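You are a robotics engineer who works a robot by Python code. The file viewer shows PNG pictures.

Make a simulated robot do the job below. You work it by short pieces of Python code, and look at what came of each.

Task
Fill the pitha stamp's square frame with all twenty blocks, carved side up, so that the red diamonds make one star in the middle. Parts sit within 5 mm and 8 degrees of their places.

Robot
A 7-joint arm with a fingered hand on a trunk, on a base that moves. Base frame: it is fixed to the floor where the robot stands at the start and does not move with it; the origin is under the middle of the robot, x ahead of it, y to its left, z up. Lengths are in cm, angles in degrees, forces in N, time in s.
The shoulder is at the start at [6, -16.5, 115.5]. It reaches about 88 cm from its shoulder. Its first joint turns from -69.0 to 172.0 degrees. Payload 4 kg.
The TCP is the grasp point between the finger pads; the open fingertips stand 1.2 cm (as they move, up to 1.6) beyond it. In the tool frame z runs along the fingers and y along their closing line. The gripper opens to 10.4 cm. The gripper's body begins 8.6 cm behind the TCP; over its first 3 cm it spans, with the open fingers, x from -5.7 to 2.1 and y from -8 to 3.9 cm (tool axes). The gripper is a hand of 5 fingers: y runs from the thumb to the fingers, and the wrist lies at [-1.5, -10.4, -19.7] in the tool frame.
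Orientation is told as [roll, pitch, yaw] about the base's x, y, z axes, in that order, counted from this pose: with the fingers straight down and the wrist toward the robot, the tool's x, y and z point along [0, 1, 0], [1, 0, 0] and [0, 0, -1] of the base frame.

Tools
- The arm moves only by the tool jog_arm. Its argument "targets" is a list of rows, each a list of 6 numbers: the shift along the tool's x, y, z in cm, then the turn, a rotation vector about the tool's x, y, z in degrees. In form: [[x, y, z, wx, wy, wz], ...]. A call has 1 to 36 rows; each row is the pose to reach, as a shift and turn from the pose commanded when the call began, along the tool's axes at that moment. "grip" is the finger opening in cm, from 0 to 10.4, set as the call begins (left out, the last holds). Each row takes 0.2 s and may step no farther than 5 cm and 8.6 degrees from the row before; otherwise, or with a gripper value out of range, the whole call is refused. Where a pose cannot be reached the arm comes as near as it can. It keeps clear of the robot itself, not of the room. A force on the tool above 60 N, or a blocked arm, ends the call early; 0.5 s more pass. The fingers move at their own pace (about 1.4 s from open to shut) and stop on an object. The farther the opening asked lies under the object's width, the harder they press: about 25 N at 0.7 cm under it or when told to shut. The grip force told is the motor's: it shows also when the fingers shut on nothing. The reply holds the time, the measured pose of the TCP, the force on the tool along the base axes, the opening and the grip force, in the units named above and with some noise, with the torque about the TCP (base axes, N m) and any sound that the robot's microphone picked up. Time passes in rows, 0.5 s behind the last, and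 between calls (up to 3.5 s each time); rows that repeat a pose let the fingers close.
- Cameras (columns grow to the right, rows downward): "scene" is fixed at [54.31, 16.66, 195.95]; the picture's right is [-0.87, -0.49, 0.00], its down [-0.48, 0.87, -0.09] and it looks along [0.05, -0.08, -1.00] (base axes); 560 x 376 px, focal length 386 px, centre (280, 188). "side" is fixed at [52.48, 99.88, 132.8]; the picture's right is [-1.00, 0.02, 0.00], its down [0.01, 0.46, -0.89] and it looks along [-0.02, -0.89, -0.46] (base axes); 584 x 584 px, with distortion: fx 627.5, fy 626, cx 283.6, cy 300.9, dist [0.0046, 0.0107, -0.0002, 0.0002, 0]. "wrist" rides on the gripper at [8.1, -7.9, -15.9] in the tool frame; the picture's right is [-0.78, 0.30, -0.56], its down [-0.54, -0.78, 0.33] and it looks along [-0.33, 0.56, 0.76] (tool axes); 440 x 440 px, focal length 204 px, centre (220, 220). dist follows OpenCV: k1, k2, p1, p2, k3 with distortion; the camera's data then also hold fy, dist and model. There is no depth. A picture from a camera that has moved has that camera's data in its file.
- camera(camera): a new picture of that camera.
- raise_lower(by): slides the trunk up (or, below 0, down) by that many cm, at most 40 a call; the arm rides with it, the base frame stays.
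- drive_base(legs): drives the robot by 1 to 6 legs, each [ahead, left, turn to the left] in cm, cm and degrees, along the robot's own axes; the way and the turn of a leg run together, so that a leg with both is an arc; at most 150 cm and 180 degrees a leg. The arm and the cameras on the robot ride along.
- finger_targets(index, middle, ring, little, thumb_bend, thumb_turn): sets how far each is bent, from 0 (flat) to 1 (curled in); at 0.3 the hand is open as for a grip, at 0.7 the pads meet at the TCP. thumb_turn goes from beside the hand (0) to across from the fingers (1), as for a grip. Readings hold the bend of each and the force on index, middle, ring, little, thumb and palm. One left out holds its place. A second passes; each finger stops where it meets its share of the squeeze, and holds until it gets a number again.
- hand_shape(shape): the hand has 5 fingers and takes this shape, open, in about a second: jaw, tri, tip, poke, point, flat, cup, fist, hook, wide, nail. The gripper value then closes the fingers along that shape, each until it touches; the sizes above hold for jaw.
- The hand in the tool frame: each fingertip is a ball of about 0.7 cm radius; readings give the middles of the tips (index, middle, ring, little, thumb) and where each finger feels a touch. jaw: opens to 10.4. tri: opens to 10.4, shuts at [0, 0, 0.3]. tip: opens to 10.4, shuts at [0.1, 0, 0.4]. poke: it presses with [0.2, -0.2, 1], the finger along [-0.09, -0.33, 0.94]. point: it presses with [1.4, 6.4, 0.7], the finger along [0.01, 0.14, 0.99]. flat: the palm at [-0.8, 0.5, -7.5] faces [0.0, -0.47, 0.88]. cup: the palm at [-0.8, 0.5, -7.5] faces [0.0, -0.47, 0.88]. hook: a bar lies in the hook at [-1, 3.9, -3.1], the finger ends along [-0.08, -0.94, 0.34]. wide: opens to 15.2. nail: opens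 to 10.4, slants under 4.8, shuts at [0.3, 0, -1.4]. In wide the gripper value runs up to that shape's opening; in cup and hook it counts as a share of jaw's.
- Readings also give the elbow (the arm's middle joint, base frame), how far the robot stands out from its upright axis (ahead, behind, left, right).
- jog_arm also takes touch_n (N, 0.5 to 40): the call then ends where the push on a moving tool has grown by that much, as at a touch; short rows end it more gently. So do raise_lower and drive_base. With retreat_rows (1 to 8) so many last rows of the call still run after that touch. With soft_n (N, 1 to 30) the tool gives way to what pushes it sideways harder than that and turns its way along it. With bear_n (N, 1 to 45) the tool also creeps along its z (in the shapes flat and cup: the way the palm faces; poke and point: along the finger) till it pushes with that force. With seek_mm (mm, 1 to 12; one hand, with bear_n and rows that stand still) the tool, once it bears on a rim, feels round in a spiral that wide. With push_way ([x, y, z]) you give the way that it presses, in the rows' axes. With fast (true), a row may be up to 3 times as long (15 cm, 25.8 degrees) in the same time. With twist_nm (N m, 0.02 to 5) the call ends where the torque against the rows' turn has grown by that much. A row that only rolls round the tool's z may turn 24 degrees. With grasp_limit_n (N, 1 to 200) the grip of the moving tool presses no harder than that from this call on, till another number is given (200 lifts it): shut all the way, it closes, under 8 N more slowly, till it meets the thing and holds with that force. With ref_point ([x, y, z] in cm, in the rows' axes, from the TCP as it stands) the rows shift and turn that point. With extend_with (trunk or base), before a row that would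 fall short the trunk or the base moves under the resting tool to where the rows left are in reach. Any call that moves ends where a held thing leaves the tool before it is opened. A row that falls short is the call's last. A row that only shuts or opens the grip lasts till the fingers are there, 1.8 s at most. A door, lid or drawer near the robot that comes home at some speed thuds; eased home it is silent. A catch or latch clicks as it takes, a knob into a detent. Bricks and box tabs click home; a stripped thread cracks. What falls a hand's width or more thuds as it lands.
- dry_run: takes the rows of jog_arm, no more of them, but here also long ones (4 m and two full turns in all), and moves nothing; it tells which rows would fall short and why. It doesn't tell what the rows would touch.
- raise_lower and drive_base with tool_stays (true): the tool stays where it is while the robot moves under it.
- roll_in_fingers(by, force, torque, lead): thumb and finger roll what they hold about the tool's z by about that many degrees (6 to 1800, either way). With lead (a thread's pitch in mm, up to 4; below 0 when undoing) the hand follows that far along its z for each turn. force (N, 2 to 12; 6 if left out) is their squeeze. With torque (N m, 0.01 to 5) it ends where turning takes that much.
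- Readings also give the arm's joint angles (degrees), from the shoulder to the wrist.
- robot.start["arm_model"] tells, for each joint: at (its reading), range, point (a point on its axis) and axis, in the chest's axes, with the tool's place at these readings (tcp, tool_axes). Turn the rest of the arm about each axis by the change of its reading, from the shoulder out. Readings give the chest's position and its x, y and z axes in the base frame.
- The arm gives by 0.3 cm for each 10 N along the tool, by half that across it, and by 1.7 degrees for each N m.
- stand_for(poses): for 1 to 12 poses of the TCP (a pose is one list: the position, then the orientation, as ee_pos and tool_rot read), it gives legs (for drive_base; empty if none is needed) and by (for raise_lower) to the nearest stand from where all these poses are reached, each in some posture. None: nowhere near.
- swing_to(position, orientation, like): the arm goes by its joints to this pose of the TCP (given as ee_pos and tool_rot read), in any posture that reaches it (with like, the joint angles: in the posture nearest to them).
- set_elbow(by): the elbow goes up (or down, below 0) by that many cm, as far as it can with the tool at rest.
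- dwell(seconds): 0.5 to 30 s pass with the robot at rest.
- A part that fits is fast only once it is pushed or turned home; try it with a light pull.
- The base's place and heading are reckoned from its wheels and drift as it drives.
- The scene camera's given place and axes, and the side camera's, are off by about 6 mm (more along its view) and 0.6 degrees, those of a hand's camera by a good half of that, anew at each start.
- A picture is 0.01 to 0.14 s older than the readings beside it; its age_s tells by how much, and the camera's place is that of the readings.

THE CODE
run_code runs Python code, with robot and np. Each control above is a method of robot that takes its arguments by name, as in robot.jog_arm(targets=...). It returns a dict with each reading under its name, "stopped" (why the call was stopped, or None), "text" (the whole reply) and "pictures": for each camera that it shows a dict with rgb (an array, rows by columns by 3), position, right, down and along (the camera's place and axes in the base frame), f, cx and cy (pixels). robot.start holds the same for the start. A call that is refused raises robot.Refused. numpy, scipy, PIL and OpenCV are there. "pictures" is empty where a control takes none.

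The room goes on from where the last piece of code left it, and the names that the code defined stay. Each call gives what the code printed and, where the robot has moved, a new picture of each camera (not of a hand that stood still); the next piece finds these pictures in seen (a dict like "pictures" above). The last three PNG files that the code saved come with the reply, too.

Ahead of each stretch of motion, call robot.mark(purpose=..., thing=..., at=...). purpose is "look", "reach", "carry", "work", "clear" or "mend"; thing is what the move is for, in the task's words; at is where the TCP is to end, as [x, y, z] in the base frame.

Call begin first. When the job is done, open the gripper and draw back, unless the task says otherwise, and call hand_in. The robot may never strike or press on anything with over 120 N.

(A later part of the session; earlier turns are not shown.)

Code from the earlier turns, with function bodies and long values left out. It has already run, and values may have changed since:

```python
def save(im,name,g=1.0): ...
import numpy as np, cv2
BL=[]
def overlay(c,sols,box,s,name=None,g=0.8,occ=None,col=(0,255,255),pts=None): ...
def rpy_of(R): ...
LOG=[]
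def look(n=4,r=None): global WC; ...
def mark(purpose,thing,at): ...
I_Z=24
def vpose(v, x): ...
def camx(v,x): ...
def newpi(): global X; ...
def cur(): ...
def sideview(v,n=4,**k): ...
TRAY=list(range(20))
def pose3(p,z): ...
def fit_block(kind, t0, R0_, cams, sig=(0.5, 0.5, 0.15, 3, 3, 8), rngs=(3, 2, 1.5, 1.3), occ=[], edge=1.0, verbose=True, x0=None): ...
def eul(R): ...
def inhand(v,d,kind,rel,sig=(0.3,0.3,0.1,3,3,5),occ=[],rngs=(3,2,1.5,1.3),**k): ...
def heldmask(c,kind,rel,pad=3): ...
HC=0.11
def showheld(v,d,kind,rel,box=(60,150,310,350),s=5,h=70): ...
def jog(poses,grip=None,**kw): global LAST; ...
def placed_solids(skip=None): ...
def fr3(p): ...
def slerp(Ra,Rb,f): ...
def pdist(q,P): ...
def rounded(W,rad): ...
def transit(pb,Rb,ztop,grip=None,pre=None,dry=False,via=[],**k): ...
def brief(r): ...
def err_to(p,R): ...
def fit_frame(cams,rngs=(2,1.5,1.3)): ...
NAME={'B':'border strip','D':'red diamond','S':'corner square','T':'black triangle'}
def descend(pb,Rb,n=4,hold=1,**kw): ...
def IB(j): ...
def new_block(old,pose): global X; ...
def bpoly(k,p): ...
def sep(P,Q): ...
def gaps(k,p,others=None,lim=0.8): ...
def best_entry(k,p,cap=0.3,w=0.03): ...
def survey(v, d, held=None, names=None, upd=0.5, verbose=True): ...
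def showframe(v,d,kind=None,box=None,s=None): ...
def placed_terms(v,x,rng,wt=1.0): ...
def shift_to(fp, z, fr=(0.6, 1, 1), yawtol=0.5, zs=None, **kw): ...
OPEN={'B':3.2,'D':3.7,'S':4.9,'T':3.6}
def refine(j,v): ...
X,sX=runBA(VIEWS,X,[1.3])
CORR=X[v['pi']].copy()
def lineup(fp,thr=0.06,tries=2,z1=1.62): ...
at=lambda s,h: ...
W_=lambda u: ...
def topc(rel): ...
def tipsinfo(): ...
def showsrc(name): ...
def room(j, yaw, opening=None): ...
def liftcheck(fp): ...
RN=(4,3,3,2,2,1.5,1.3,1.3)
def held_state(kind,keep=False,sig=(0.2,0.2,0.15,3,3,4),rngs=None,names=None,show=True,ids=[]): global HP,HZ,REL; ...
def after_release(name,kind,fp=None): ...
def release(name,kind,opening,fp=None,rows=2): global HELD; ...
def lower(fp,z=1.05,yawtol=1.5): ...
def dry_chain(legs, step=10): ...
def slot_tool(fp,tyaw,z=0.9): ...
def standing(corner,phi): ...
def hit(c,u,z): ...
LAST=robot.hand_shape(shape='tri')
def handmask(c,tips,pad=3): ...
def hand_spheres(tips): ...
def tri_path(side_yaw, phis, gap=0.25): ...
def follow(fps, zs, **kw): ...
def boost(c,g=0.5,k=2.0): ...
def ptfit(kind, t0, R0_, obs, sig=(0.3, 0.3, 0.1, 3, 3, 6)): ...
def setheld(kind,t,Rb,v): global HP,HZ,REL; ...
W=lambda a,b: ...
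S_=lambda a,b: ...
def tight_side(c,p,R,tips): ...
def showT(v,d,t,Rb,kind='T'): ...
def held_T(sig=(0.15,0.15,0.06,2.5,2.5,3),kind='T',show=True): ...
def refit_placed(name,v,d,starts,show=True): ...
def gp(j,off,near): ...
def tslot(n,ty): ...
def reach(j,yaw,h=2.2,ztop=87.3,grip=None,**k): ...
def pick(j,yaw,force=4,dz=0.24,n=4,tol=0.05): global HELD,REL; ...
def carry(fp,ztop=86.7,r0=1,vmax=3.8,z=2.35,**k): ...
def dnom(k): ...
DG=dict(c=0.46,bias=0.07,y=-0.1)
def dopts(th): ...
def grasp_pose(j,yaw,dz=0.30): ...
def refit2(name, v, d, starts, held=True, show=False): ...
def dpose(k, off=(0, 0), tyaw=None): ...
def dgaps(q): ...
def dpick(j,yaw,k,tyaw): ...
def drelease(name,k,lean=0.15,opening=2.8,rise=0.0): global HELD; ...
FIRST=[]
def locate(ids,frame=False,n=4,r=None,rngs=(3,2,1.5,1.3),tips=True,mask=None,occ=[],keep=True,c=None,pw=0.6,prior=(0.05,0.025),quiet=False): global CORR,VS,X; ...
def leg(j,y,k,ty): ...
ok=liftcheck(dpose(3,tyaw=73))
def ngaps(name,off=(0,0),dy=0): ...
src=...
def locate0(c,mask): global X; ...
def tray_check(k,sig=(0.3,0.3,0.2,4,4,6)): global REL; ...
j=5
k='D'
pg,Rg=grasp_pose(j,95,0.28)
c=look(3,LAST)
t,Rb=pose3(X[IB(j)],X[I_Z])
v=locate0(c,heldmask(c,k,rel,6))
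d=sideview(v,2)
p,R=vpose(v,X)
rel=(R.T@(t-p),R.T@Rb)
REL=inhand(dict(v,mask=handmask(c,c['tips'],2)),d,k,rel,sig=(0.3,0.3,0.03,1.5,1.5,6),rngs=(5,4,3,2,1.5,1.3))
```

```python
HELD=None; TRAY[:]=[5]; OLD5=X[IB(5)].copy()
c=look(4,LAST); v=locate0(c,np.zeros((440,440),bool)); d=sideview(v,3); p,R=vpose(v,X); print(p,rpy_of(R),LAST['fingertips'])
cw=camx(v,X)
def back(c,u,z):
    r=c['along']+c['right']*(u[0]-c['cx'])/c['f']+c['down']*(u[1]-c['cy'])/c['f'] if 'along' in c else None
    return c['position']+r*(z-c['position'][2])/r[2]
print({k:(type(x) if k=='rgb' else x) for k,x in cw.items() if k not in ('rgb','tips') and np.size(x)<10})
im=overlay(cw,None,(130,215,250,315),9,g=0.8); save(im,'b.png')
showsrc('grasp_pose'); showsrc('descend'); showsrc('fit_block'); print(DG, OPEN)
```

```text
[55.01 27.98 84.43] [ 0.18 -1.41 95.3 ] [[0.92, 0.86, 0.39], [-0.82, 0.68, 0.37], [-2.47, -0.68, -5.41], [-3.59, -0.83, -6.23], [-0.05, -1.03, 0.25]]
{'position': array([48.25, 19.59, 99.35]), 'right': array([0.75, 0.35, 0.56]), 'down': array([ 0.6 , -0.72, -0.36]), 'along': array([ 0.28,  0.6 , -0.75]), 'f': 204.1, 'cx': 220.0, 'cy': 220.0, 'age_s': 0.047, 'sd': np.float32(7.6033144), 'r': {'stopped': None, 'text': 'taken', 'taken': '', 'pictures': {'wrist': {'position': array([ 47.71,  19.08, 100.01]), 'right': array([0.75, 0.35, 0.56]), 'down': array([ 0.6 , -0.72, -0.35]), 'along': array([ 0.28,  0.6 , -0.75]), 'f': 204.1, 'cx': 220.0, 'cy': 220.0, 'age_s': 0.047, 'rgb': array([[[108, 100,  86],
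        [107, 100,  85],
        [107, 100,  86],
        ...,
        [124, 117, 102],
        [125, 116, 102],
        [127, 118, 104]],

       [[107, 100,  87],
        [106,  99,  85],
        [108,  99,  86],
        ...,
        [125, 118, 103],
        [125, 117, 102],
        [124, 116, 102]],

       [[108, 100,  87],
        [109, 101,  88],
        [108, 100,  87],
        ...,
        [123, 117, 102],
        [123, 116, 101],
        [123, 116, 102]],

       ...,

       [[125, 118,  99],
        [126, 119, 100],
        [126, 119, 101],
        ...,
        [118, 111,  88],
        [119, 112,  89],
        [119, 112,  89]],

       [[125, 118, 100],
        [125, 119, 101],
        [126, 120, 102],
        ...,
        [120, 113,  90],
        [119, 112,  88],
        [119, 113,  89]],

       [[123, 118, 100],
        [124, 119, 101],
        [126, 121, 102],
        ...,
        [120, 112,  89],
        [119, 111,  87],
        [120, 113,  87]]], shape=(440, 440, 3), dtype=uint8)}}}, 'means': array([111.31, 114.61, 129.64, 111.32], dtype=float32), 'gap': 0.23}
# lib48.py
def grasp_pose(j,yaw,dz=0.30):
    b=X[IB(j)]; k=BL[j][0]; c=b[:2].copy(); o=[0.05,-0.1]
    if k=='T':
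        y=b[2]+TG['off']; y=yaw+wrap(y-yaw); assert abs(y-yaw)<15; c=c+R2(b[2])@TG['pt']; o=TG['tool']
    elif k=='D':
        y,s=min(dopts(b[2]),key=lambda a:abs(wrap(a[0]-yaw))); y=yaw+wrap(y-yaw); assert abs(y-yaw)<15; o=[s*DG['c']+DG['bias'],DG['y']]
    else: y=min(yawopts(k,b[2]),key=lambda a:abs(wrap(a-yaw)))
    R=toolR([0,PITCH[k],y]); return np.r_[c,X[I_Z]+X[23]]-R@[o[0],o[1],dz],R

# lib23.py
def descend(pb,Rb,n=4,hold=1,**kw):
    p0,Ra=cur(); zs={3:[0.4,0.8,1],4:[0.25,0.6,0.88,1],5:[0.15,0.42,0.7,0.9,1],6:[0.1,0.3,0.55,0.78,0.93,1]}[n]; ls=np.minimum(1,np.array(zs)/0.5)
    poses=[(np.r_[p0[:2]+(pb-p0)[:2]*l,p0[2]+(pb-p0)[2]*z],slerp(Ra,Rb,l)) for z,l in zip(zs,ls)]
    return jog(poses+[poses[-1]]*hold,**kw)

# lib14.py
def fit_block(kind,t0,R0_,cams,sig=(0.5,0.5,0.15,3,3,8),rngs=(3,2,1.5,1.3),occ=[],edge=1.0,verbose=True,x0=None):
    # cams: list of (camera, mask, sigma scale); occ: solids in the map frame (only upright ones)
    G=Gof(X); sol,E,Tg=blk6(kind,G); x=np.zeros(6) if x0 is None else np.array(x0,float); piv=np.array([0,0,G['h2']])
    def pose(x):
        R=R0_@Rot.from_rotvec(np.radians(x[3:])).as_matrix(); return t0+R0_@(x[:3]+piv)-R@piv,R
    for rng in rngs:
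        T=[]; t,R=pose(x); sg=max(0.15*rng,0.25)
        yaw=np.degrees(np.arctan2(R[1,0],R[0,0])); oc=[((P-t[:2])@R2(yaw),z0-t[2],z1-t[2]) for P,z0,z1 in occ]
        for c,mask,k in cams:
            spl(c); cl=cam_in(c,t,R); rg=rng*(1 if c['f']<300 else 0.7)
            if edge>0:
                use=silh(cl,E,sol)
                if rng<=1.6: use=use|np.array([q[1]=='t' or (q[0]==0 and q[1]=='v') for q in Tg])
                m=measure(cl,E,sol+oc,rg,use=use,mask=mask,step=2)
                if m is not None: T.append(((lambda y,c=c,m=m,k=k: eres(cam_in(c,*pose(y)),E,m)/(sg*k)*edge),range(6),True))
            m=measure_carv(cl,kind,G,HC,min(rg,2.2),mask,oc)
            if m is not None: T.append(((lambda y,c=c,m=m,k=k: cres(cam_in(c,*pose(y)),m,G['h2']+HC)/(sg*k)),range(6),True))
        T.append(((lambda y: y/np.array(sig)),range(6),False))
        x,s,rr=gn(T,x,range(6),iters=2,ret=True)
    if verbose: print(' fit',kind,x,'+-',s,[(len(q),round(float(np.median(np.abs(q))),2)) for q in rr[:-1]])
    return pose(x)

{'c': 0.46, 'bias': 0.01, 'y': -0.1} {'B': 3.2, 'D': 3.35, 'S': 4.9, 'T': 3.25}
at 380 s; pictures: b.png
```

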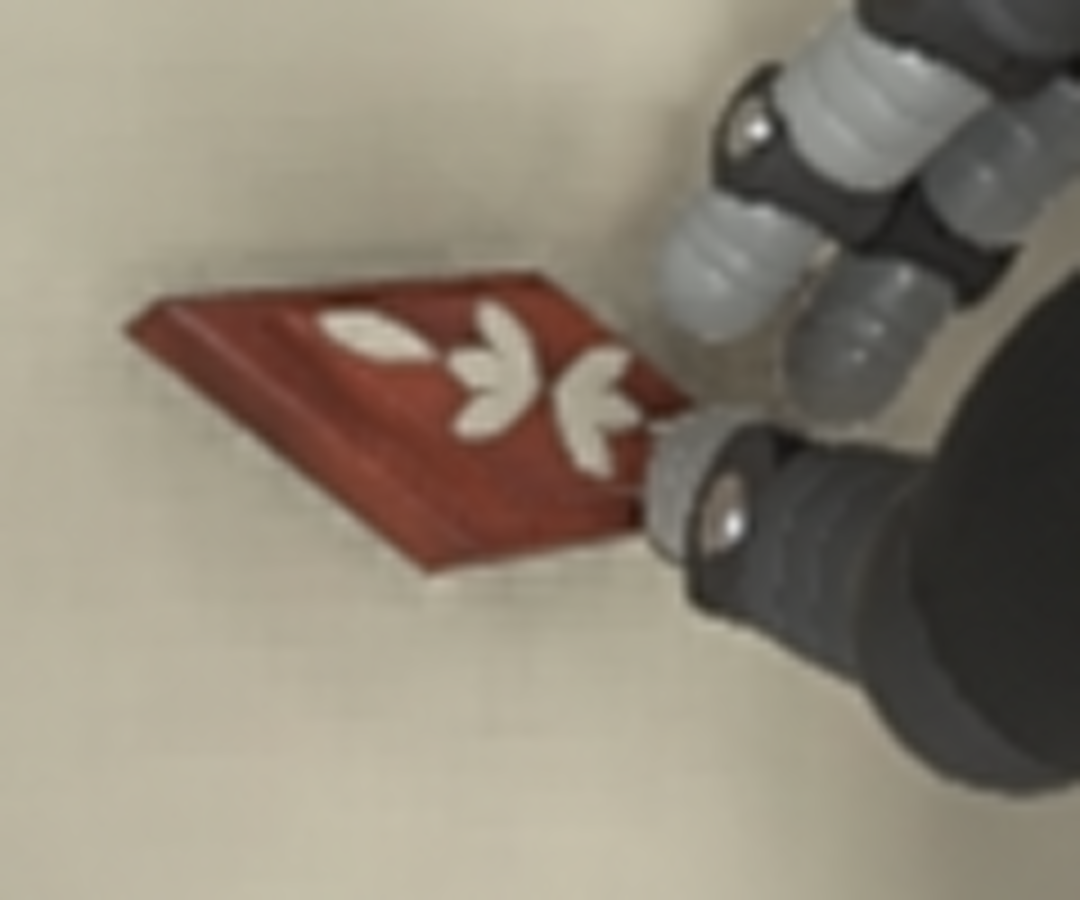

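```python
zt=X[I_Z]+X[23]+HC
px=lambda u:(130+u[0]/9,215+u[1]/9)
cc=back(cw,px((545,392)),zt); tip=back(cw,px((318,316)),zt); yaw0=np.degrees(np.arctan2(*(tip-cc)[1::-1])); print(cc,yaw0,OLD5)
t,Rb=fit_block('D',*pose3(np.r_[cc[:2],yaw0],X[I_Z]),[(cw,v['mask'],1)],sig=(0.3,0.3,0.002,0.02,0.02,4),rngs=(4,3,2,1.5,1.3))
X[IB(5)]=np.r_[t[:2],eul(Rb)[2]]; print(X[IB(5)])
rel=(R.T@(t-p),R.T@Rb); showheld(v,d,'D',rel,box=(130,215,250,315),s=9,h=40)
print(dopts(X[IB(5)][2])); pg,Rg=grasp_pose(5,dopts(X[IB(5)][2])[0][0]) 
for e in LOG[-40:]:
    r=e[2]
    if e[1].get('grip')==0: print(r['time'] if 'time' in r else '', r['finger forces'], r['touch'], r['finger_gap'], r.get('force'))
```

```text
[53.46 27.28 82.76] -163.8939041579828 [  54.59   27.92 -152.2 ]
 fit D [-0.   -0.02  0.    0.   -0.    1.  ] +- [0.   0.   0.   0.02 0.02 0.13] [(112, 0.57), (107, 0.26)]
[  53.45   27.3  -162.9 ]
[(np.float64(-455.3971216906974), 1), (np.float64(-275.3971216906974), 1), (np.float64(-95.39712169069742), 1), (np.float64(84.60287830930258), 1), (np.float64(-410.3971216906974), -1), (np.float64(-230.3971216906974), -1), (np.float64(-50.39712169069739), -1), (np.float64(129.6028783093026), -1)]
306.7 [1.1, 1.8, 0.0, 0.0, 2.9, 0.1] [[0.9, 0.94, 0.35], [-0.58, 1.23, 0.94], None, None, [-0.04, -1.16, 0.36]] 1.94 None
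321.5 [1.6, 3.0, 0.1, 0.0, 4.0, 0.0] [[0.88, 0.89, 0.39], [-0.64, 1.08, 1.03], None, None, [0.09, -1.19, 0.39]] 1.73 None
342.9 [1.0, 2.3, 0.0, 0.0, 3.3, 0.0] [[0.86, 1.17, 0.42], [-0.74, 1.33, 0.86], None, None, [-0.02, -1.2, 0.45]] 2.07 None
361.4 [1.7, 3.2, 0.1, 0.0, 5.0, 0.0] [[0.88, 0.75, 0.5], [-0.83, 0.95, 0.98], None, None, [0.17, -1.56, 0.48]] 1.37 None
378.6 [1.1, 4.1, 0.0, 0.1, 5.7, 0.0] [[0.92, 0.96, 0.38], [-0.63, 1.24, 0.95], None, None, [0.09, -1.33, 0.53]] 1.56 None
at 380 s; pictures: b.png, c.png
```

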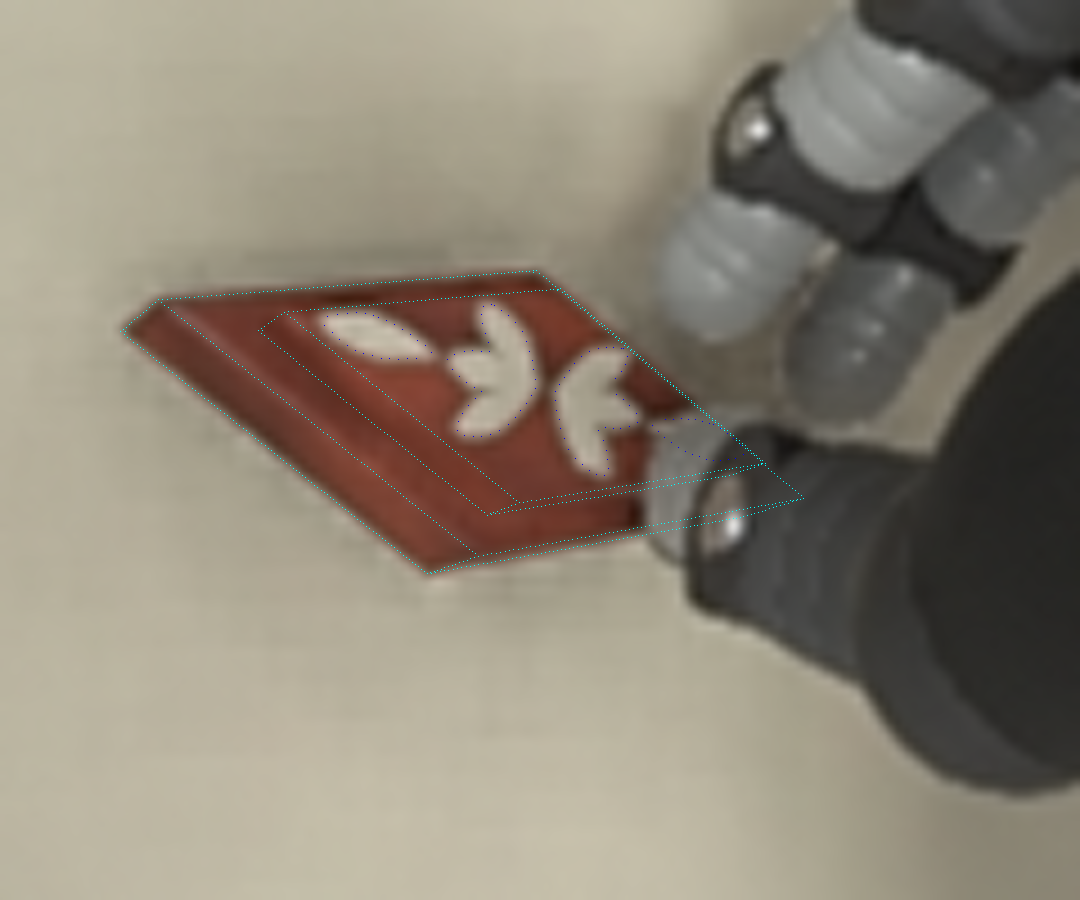

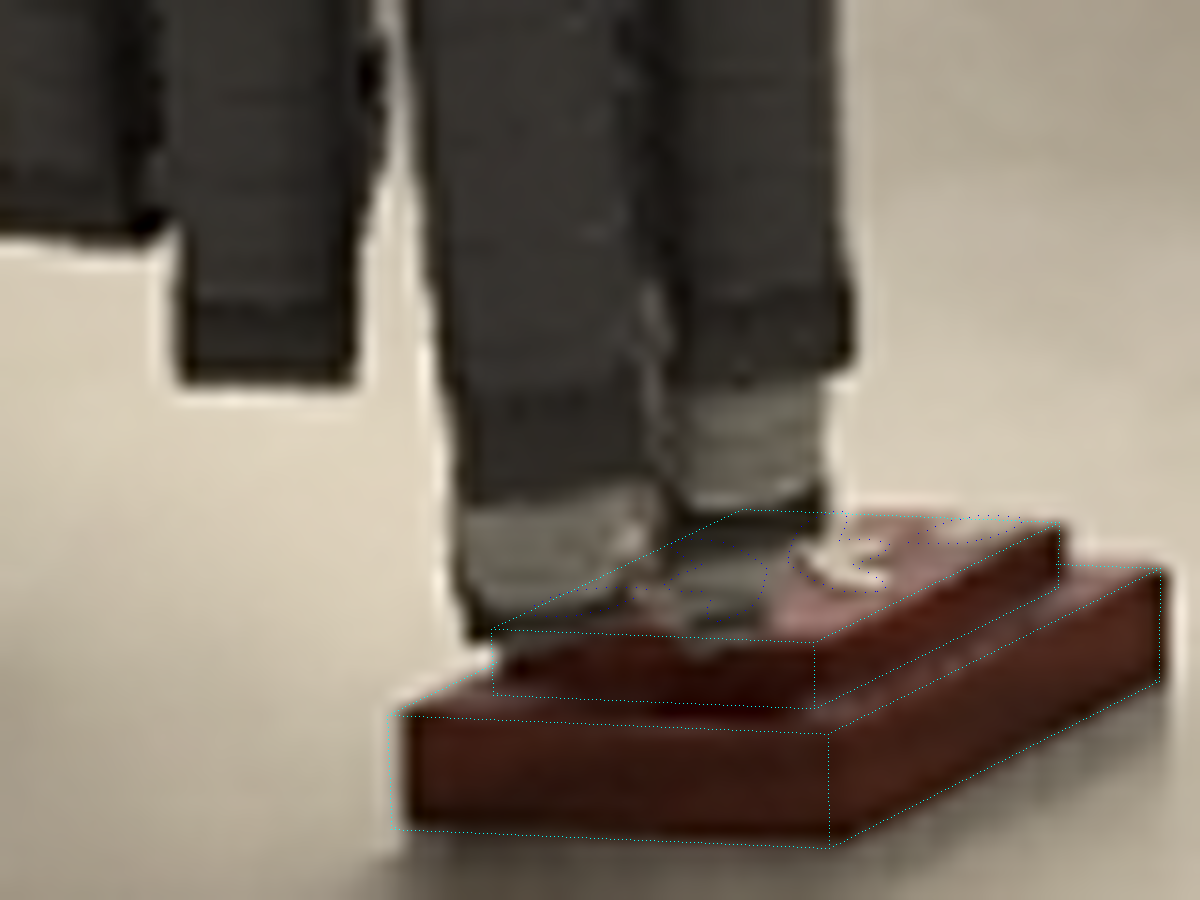

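```python
import glob,re
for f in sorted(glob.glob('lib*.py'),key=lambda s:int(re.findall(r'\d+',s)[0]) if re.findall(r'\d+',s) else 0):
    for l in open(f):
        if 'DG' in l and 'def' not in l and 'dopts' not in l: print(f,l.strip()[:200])
for i,e in enumerate(LOG):
    r=e[2]
    if e[1].get('grip')==0 and r['time']>215:
        print('CLOSE %.0f'%r['time'],e[1].get('grasp_limit_n'),[r['finger forces'][k] for k in (0,1,4)],[r['touch'][k] for k in (0,1,4)],'tips',[r['fingertips'][k] for k in (0,1,4)],[r[k] for k in r if 'force' in k and k not in('finger forces',)])
        r=LOG[i+1][2]
        print('   next',len(LOG[i+1][0]),[r['finger forces'][k] for k in (0,1,4)],[r['touch'][k] for k in (0,1,4)],'tips',[r['fingertips'][k] for k in (0,1,4)])
```

```text
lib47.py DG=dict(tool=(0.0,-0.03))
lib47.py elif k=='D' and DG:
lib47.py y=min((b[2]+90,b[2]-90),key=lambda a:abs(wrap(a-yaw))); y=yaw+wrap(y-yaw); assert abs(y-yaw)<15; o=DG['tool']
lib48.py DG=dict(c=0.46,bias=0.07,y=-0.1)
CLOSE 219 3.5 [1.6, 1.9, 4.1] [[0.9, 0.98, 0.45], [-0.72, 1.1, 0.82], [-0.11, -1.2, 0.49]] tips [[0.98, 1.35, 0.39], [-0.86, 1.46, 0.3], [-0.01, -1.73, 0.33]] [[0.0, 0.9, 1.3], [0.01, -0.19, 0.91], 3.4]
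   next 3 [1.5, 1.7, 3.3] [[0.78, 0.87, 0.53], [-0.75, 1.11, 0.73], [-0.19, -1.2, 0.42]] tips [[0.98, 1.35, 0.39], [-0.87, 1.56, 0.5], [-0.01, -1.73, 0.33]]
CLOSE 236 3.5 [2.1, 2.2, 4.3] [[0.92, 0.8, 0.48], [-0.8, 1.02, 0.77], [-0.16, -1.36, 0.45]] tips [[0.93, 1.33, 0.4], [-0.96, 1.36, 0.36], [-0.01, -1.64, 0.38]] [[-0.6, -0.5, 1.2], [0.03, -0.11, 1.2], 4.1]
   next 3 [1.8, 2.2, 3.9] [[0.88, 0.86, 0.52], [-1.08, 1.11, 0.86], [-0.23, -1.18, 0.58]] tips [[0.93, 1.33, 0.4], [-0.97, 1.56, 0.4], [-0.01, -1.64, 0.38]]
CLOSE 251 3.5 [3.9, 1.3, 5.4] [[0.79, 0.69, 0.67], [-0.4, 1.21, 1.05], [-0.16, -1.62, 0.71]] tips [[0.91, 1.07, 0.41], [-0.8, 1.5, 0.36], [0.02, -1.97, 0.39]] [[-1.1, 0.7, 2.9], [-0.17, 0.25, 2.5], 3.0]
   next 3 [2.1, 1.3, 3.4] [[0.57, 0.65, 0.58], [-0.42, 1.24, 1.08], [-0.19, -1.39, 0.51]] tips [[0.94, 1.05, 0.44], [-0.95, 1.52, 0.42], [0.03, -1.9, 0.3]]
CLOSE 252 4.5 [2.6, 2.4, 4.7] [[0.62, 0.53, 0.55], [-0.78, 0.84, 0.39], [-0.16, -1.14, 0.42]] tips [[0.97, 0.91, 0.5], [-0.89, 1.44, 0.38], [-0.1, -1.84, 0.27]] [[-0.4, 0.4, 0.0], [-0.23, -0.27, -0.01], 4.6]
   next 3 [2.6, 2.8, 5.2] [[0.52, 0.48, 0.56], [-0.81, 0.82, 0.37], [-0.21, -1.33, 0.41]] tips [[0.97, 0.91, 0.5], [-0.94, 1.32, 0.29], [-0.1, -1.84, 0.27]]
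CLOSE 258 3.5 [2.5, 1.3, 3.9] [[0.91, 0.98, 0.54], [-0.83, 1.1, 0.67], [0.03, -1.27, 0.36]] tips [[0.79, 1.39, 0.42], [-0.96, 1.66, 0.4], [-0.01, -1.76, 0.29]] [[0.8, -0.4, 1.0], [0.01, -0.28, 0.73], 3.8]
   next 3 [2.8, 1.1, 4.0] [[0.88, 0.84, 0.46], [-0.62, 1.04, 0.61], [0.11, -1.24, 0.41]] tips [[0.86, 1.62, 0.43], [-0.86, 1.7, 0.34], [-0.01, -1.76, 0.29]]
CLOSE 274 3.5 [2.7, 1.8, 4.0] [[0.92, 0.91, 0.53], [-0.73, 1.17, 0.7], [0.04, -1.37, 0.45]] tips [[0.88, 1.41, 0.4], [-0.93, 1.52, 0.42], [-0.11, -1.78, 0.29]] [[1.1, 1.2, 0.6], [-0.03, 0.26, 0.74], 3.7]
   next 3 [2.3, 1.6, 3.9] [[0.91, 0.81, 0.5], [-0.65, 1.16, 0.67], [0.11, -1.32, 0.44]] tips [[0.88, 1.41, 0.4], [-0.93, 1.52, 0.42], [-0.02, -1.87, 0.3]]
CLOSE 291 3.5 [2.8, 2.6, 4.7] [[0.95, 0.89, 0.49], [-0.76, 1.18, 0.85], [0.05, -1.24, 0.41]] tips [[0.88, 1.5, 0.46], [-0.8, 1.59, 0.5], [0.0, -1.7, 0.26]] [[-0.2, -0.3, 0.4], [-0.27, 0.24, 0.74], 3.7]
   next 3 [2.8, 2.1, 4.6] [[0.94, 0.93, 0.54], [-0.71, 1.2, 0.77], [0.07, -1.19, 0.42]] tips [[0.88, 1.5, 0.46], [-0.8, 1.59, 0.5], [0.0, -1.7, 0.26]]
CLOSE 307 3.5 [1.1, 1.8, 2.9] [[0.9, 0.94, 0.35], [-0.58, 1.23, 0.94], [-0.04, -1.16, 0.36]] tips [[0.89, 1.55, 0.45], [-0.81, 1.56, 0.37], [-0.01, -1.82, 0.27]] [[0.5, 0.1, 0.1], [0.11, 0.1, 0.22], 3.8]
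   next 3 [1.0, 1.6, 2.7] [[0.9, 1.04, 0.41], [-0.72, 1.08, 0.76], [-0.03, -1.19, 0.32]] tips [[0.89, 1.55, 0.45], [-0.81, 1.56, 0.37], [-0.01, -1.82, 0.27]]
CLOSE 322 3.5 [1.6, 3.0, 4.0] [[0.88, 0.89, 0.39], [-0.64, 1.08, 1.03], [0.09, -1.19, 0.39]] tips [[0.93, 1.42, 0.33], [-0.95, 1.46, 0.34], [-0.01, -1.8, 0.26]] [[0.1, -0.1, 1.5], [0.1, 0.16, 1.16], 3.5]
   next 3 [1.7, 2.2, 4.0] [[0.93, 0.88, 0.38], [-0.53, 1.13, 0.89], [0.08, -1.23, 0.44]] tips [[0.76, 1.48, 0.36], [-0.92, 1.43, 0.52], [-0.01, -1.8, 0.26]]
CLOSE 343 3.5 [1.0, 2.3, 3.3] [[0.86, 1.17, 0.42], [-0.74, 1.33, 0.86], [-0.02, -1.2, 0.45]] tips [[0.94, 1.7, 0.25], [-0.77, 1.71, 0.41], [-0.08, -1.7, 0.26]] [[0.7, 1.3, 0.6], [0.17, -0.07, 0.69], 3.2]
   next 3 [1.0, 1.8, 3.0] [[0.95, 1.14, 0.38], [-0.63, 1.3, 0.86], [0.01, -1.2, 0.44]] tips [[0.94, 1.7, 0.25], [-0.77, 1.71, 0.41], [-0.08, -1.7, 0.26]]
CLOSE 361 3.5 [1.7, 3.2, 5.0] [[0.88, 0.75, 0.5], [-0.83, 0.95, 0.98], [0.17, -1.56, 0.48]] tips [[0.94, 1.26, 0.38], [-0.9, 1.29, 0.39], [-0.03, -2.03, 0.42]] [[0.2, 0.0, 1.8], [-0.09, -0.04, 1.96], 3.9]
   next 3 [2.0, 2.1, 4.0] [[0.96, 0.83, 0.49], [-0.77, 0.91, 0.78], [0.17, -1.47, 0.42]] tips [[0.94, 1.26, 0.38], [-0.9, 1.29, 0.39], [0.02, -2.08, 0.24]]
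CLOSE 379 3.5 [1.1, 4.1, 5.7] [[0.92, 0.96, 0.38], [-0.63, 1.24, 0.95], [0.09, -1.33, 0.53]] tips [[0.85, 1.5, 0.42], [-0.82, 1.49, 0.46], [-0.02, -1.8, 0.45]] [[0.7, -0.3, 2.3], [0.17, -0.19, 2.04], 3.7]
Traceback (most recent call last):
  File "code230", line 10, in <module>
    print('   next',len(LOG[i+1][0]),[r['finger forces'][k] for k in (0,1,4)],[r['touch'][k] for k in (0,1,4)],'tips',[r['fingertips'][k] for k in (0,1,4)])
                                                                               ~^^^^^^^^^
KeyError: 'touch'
at 380 s; pictures: none, as the robot has not moved
```

```python
src='''
def pick_last(j,yaw,force=3.5,dz=0.34,tol=0.05):
    global REL,HELD
    k=BL[j][0]; pg,Rg=grasp_pose(j,yaw,dz)
    v=locate(TRAY,n=3,frame=False,rngs=RN); e=err_to(pg,Rg); p0,Ra=cur()
    print('  open tips',[LAST['fingertips'][i] for i in (0,1,4)])
    if np.abs(e).max()>0.45: raise RuntimeError('off target')
    r=jog([(pg,Ra)]*7 if np.abs(e).max()>tol else [(p0,Ra)]*2,grip=0,grasp_limit_n=force)
    if min(r['finger forces'][0]+r['finger forces'][1],r['finger forces'][4])<1.0: r=jog([cur()]*2,grip=0,grasp_limit_n=force)
    TRAY.remove(j); HELD=j
    c=look(3,LAST); t,Rb=pose3(X[IB(j)],X[I_Z]); rel=(Rg.T@(t-pg),Rg.T@Rb)
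    v=locate0(c,heldmask(c,k,rel,6)); d=sideview(v,2); err_to(pg,Rg)
    p,R=vpose(v,X); rel=(R.T@(t-p),R.T@Rb)
    REL=inhand(dict(v,mask=handmask(c,c['tips'],2)),d,k,rel,sig=(0.3,0.3,0.03,1.5,1.5,6),rngs=(5,4,3,2,1.5,1.3))
    showheld(v,d,k,REL,box=(160,215,280,315),s=9,h=40)
    print(LAST['finger forces'],LAST['grip_force'],[LAST['fingertips'][i] for i in (0,1,4)])
    return v,d
'''
open('lib55.py','w').write(src); exec(src)
DG['bias']=-0.03
pg,Rg=grasp_pose(5,84.6,0.34); p0,Ra=cur(); print(p0,pg,rpy_of(Rg))
mark('mend',NAME['D'],pg)
poses=[(np.r_[p0[:2]+(pg-p0)[:2]*l,p0[2]+(pg-p0)[2]*z],slerp(Ra,Rg,l)) for l,z in [(0.25,0),(0.6,0),(0.9,0.03),(1,0.25),(1,0.6),(1,0.88),(1,1),(1,1)]]
jog(poses,grip=OPEN['D'])
FIRST[:]=[5]; v=locate(TRAY,n=3,frame=False,rngs=RN); e=err_to(pg,Rg); print(LAST['finger forces'],[LAST['fingertips'][i] for i in (0,1,4)])
p,R=vpose(v,X); t,Rb=pose3(X[IB(5)],X[I_Z]); rel=(R.T@(t-p),R.T@Rb); print(topc(rel)); showheld(v,sideview(v,2),'D',rel,box=(150,215,270,315),s=9,h=40)
```

```text
[55.01 27.98 84.43] [53.89 27.35 82.99] [ 0.  -1.5 84.6]
8 rows
  t 381.8   F [0.4, 0.3, 0.8]  gap 3.25 ff 0.0 0.0 q [  63.   79. -104.  127.   22.  -34.   58.] elb [ 65. -10. 118.] chz 122.28
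  locate [ 0.12  0.07  0.08 -0.   -0.    0.  ] +- [0.01 0.01 0.03 0.02 0.02 0.02] med 0.65 n 100
  error in tool axes [-0.02 -0.05  0.01] [-0.26  0.02  0.03]
[0.0, 0.0, 0.0, 0.1, 0.0, 0.0] [[0.97, 2.32, 0.41], [-0.78, 2.37, 0.48], [-0.02, -2.52, 0.34]]
[ 0.45 -0.05  0.33]
at 382 s; pictures: scene, wrist, side, b.png, c.png
```

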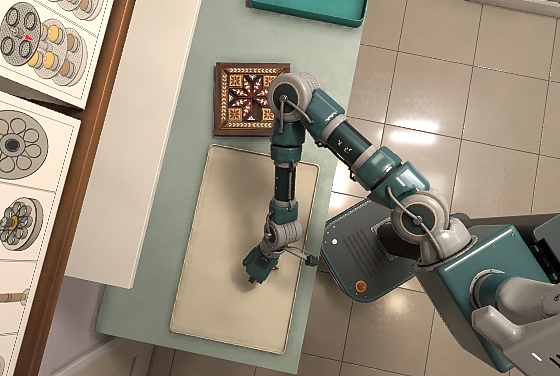

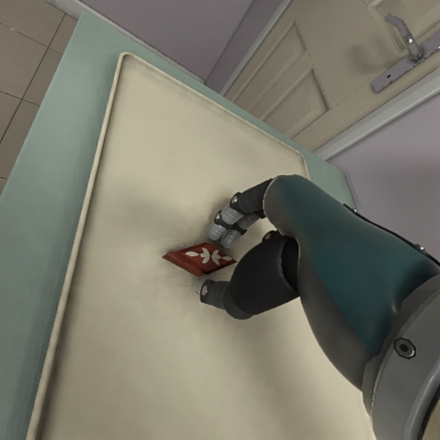

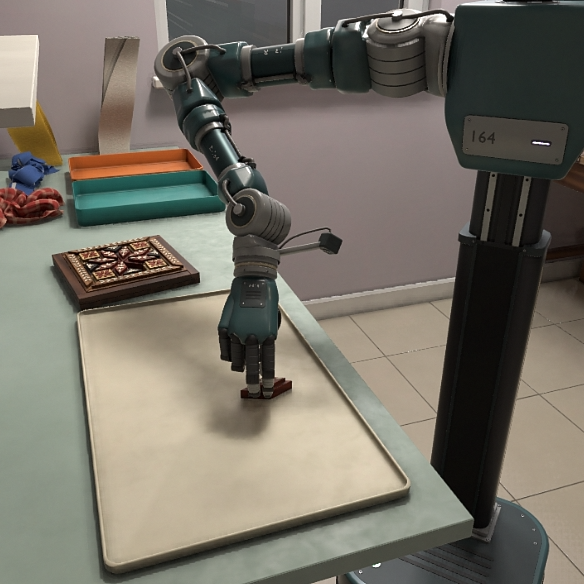

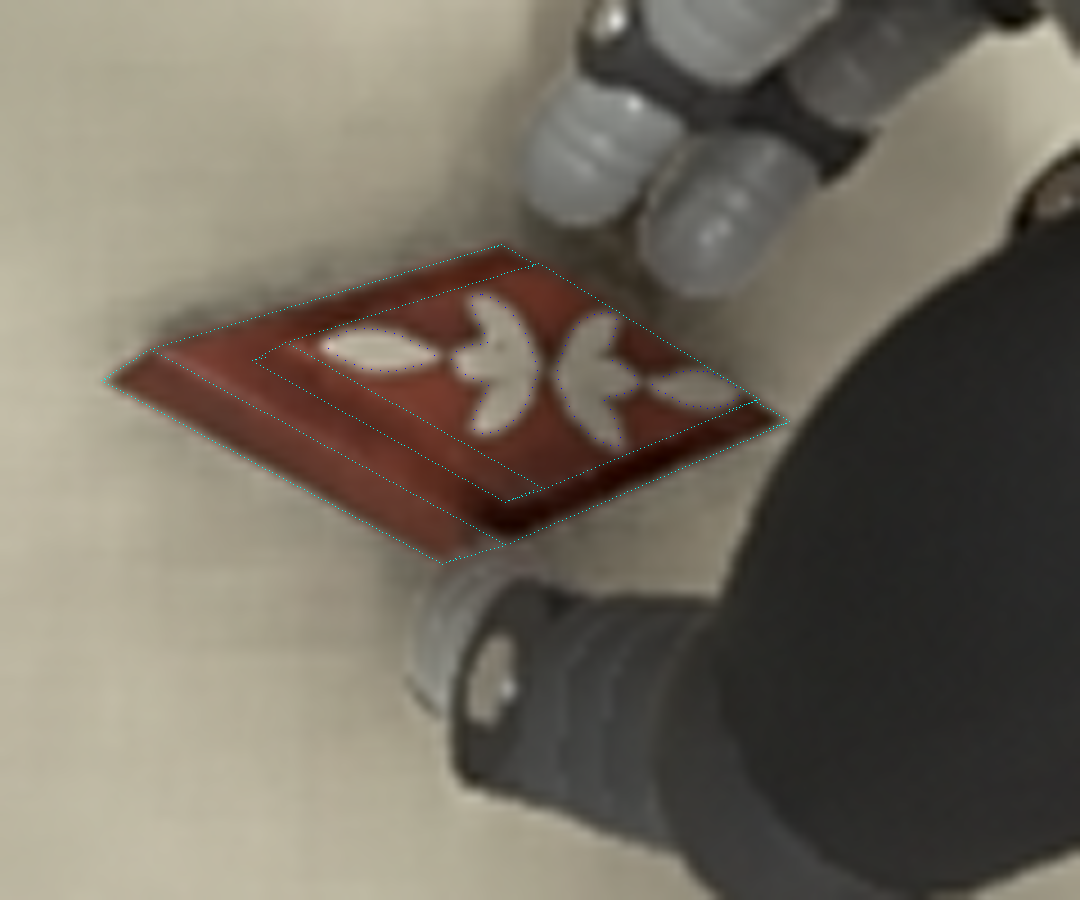

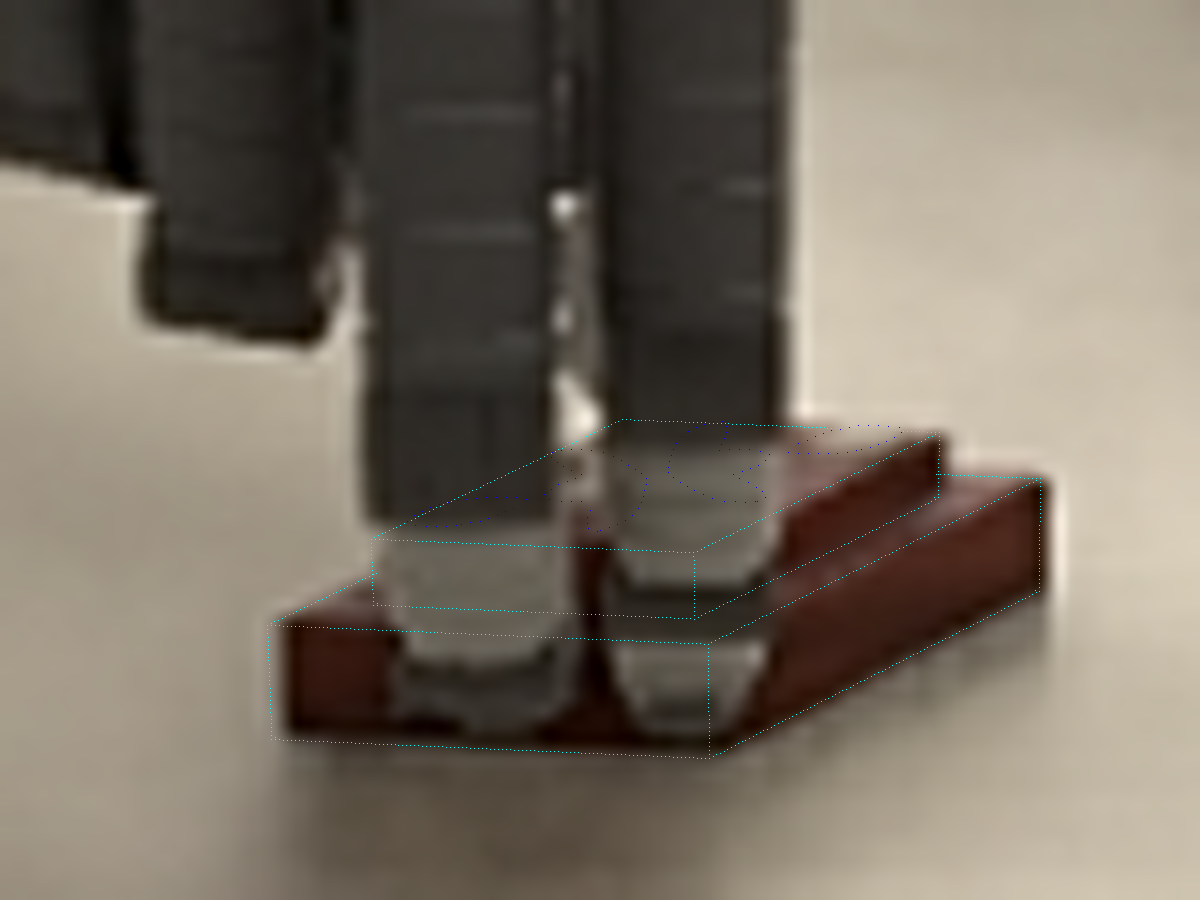

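```python
v,d=pick_last(5,84.6,dz=0.34,tol=0.09); FIRST[:]=[]
```

```text
locate [ 0.12  0.07  0.08 -0.   -0.    0.  ] +- [0.01 0.01 0.03 0.02 0.02 0.02] med 0.65 n 101
  error in tool axes [-0.03 -0.05  0.01] [-0.26  0.02  0.03]
  open tips [[0.97, 2.32, 0.41], [-0.78, 2.37, 0.48], [-0.02, -2.52, 0.34]]
2 rows
  t 383.1   F [0.2, -1.0, 1.6] [0.06, 0.05, 0.81] gap 1.49 ff 3.3 4.9 q [  63.   79. -104.  127.   22.  -34.   58.] elb [ 65. -10. 118.] chz 122.29
   ['touch: [[0.79, 0.96, 0.55], [-0.76, 1.08, 0.58], -, -, [0.03, -1.26, 0.43]]']
  error in tool axes [-0.02 -0.15 -0.05] [-0.2  -0.11  0.05]
 fit D [ 0.05  0.18 -0.06 -0.12 -0.07  1.99] +- [0.01 0.   0.01 0.23 0.24 0.1 ] [(81, 0.56), (127, 0.4), (44, 0.4)]
 block at [53.45 27.11 80.57] [  -0.12   -0.07 -160.9 ]  top centre in tool [ 0.43 -0.14  0.45]
[3.3, 1.5, 0.0, 0.1, 4.9, 0.0] 3.5 [[0.93, 1.39, 0.52], [-0.88, 1.67, 0.41], [0.02, -1.83, 0.33]]
at 383 s; pictures: scene, wrist, side, b.png, c.png
```

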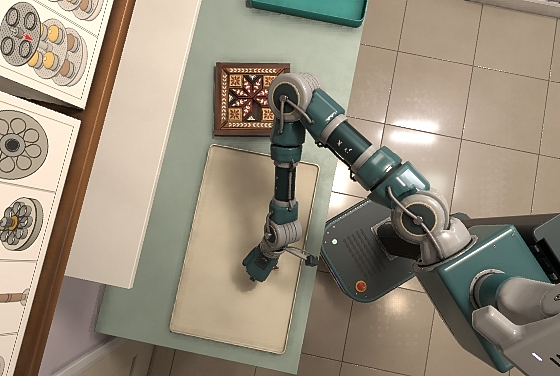

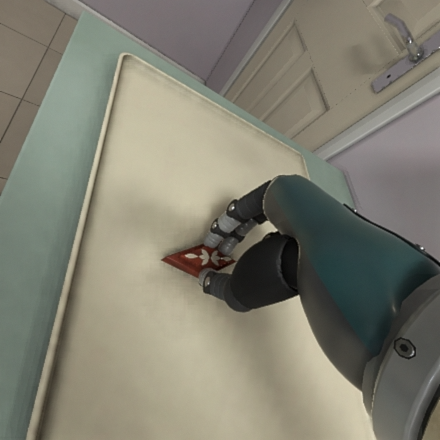

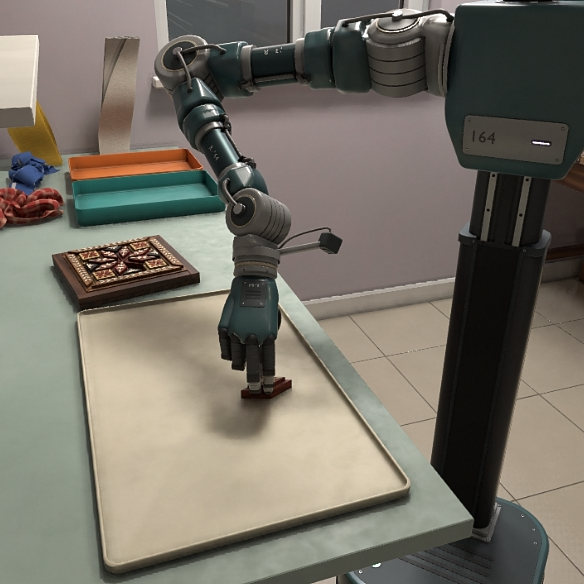

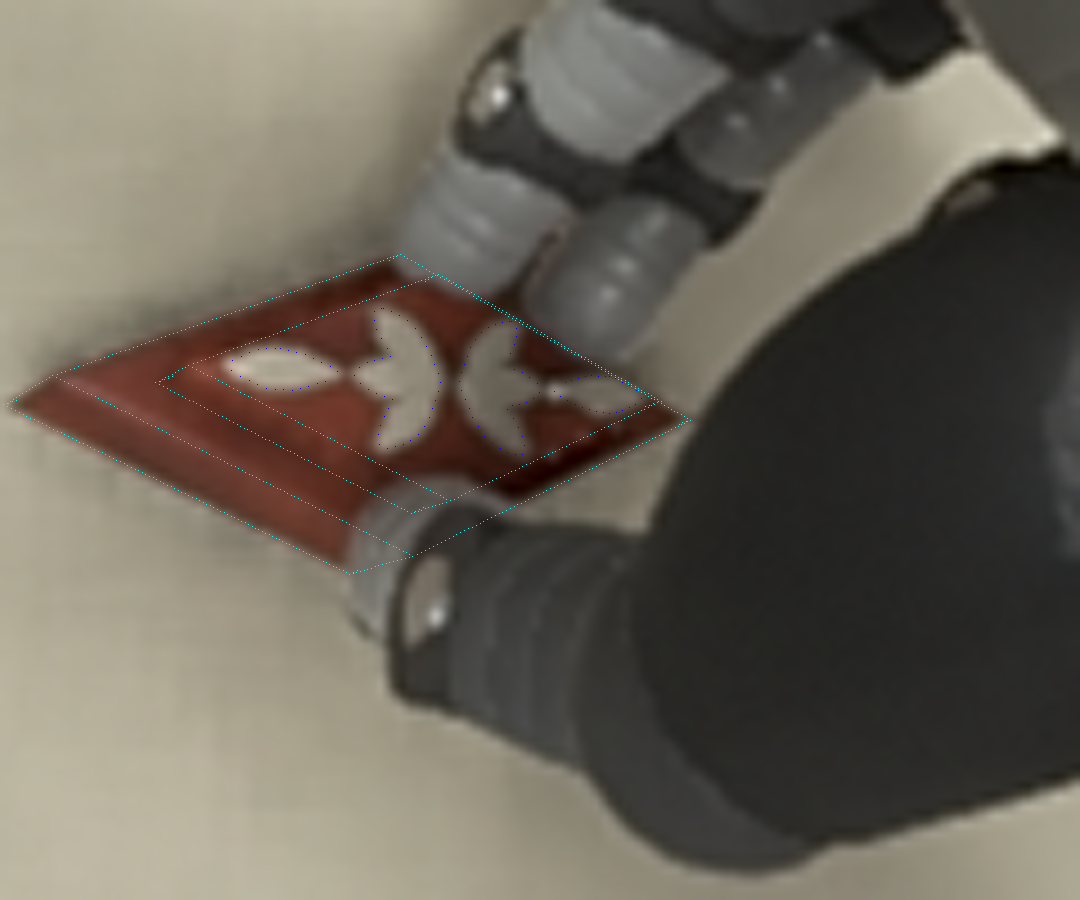

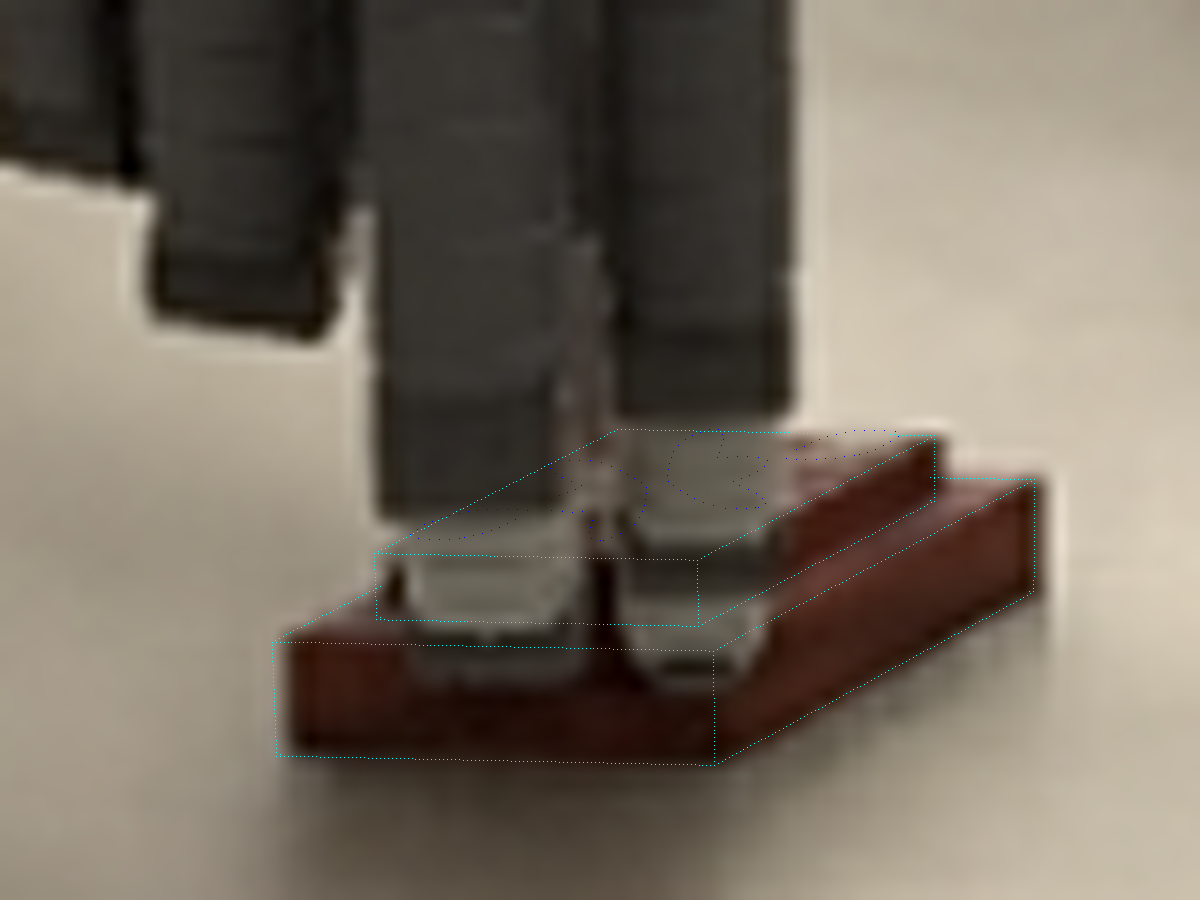

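```python
ok=liftcheck(dpose(2,tyaw=28)); print(ok, LAST['finger forces'], LAST['touch'], topc(REL))
```

```text
3 rows
  t 384.1   F [-0.5, 0.5, -0.6]  gap 1.53 ff 3.4 5.2 q [  65.   80. -103.  129.   26.  -35.   55.] elb [ 65. -10. 119.] chz 122.28
   ['touch: [[0.92, 0.93, 0.57], [-1.0, 1.09, 0.79], -, -, [-0.02, -1.31, 0.26]]']
 fit D [-0.01 -0.   -0.04  0.13  0.7   0.34] +- [0.01 0.   0.01 0.25 0.25 0.12] [(75, 0.57), (102, 0.4), (45, 0.63)]
 block at [53.67 27.41 82.04] [  -0.05    0.72 -160.54]  top centre in tool [ 0.42 -0.14  0.49]
 lift: slid 0.04 turned [-0.18 -0.68 -0.36] DOUBT
False [3.4, 2.0, 0.0, 0.0, 5.2, 0.0] [[0.92, 0.93, 0.57], [-1.0, 1.09, 0.79], None, None, [-0.02, -1.31, 0.26]] [ 0.42 -0.14  0.49]
at 384 s; pictures: scene, wrist, side, b.png, c.png
```

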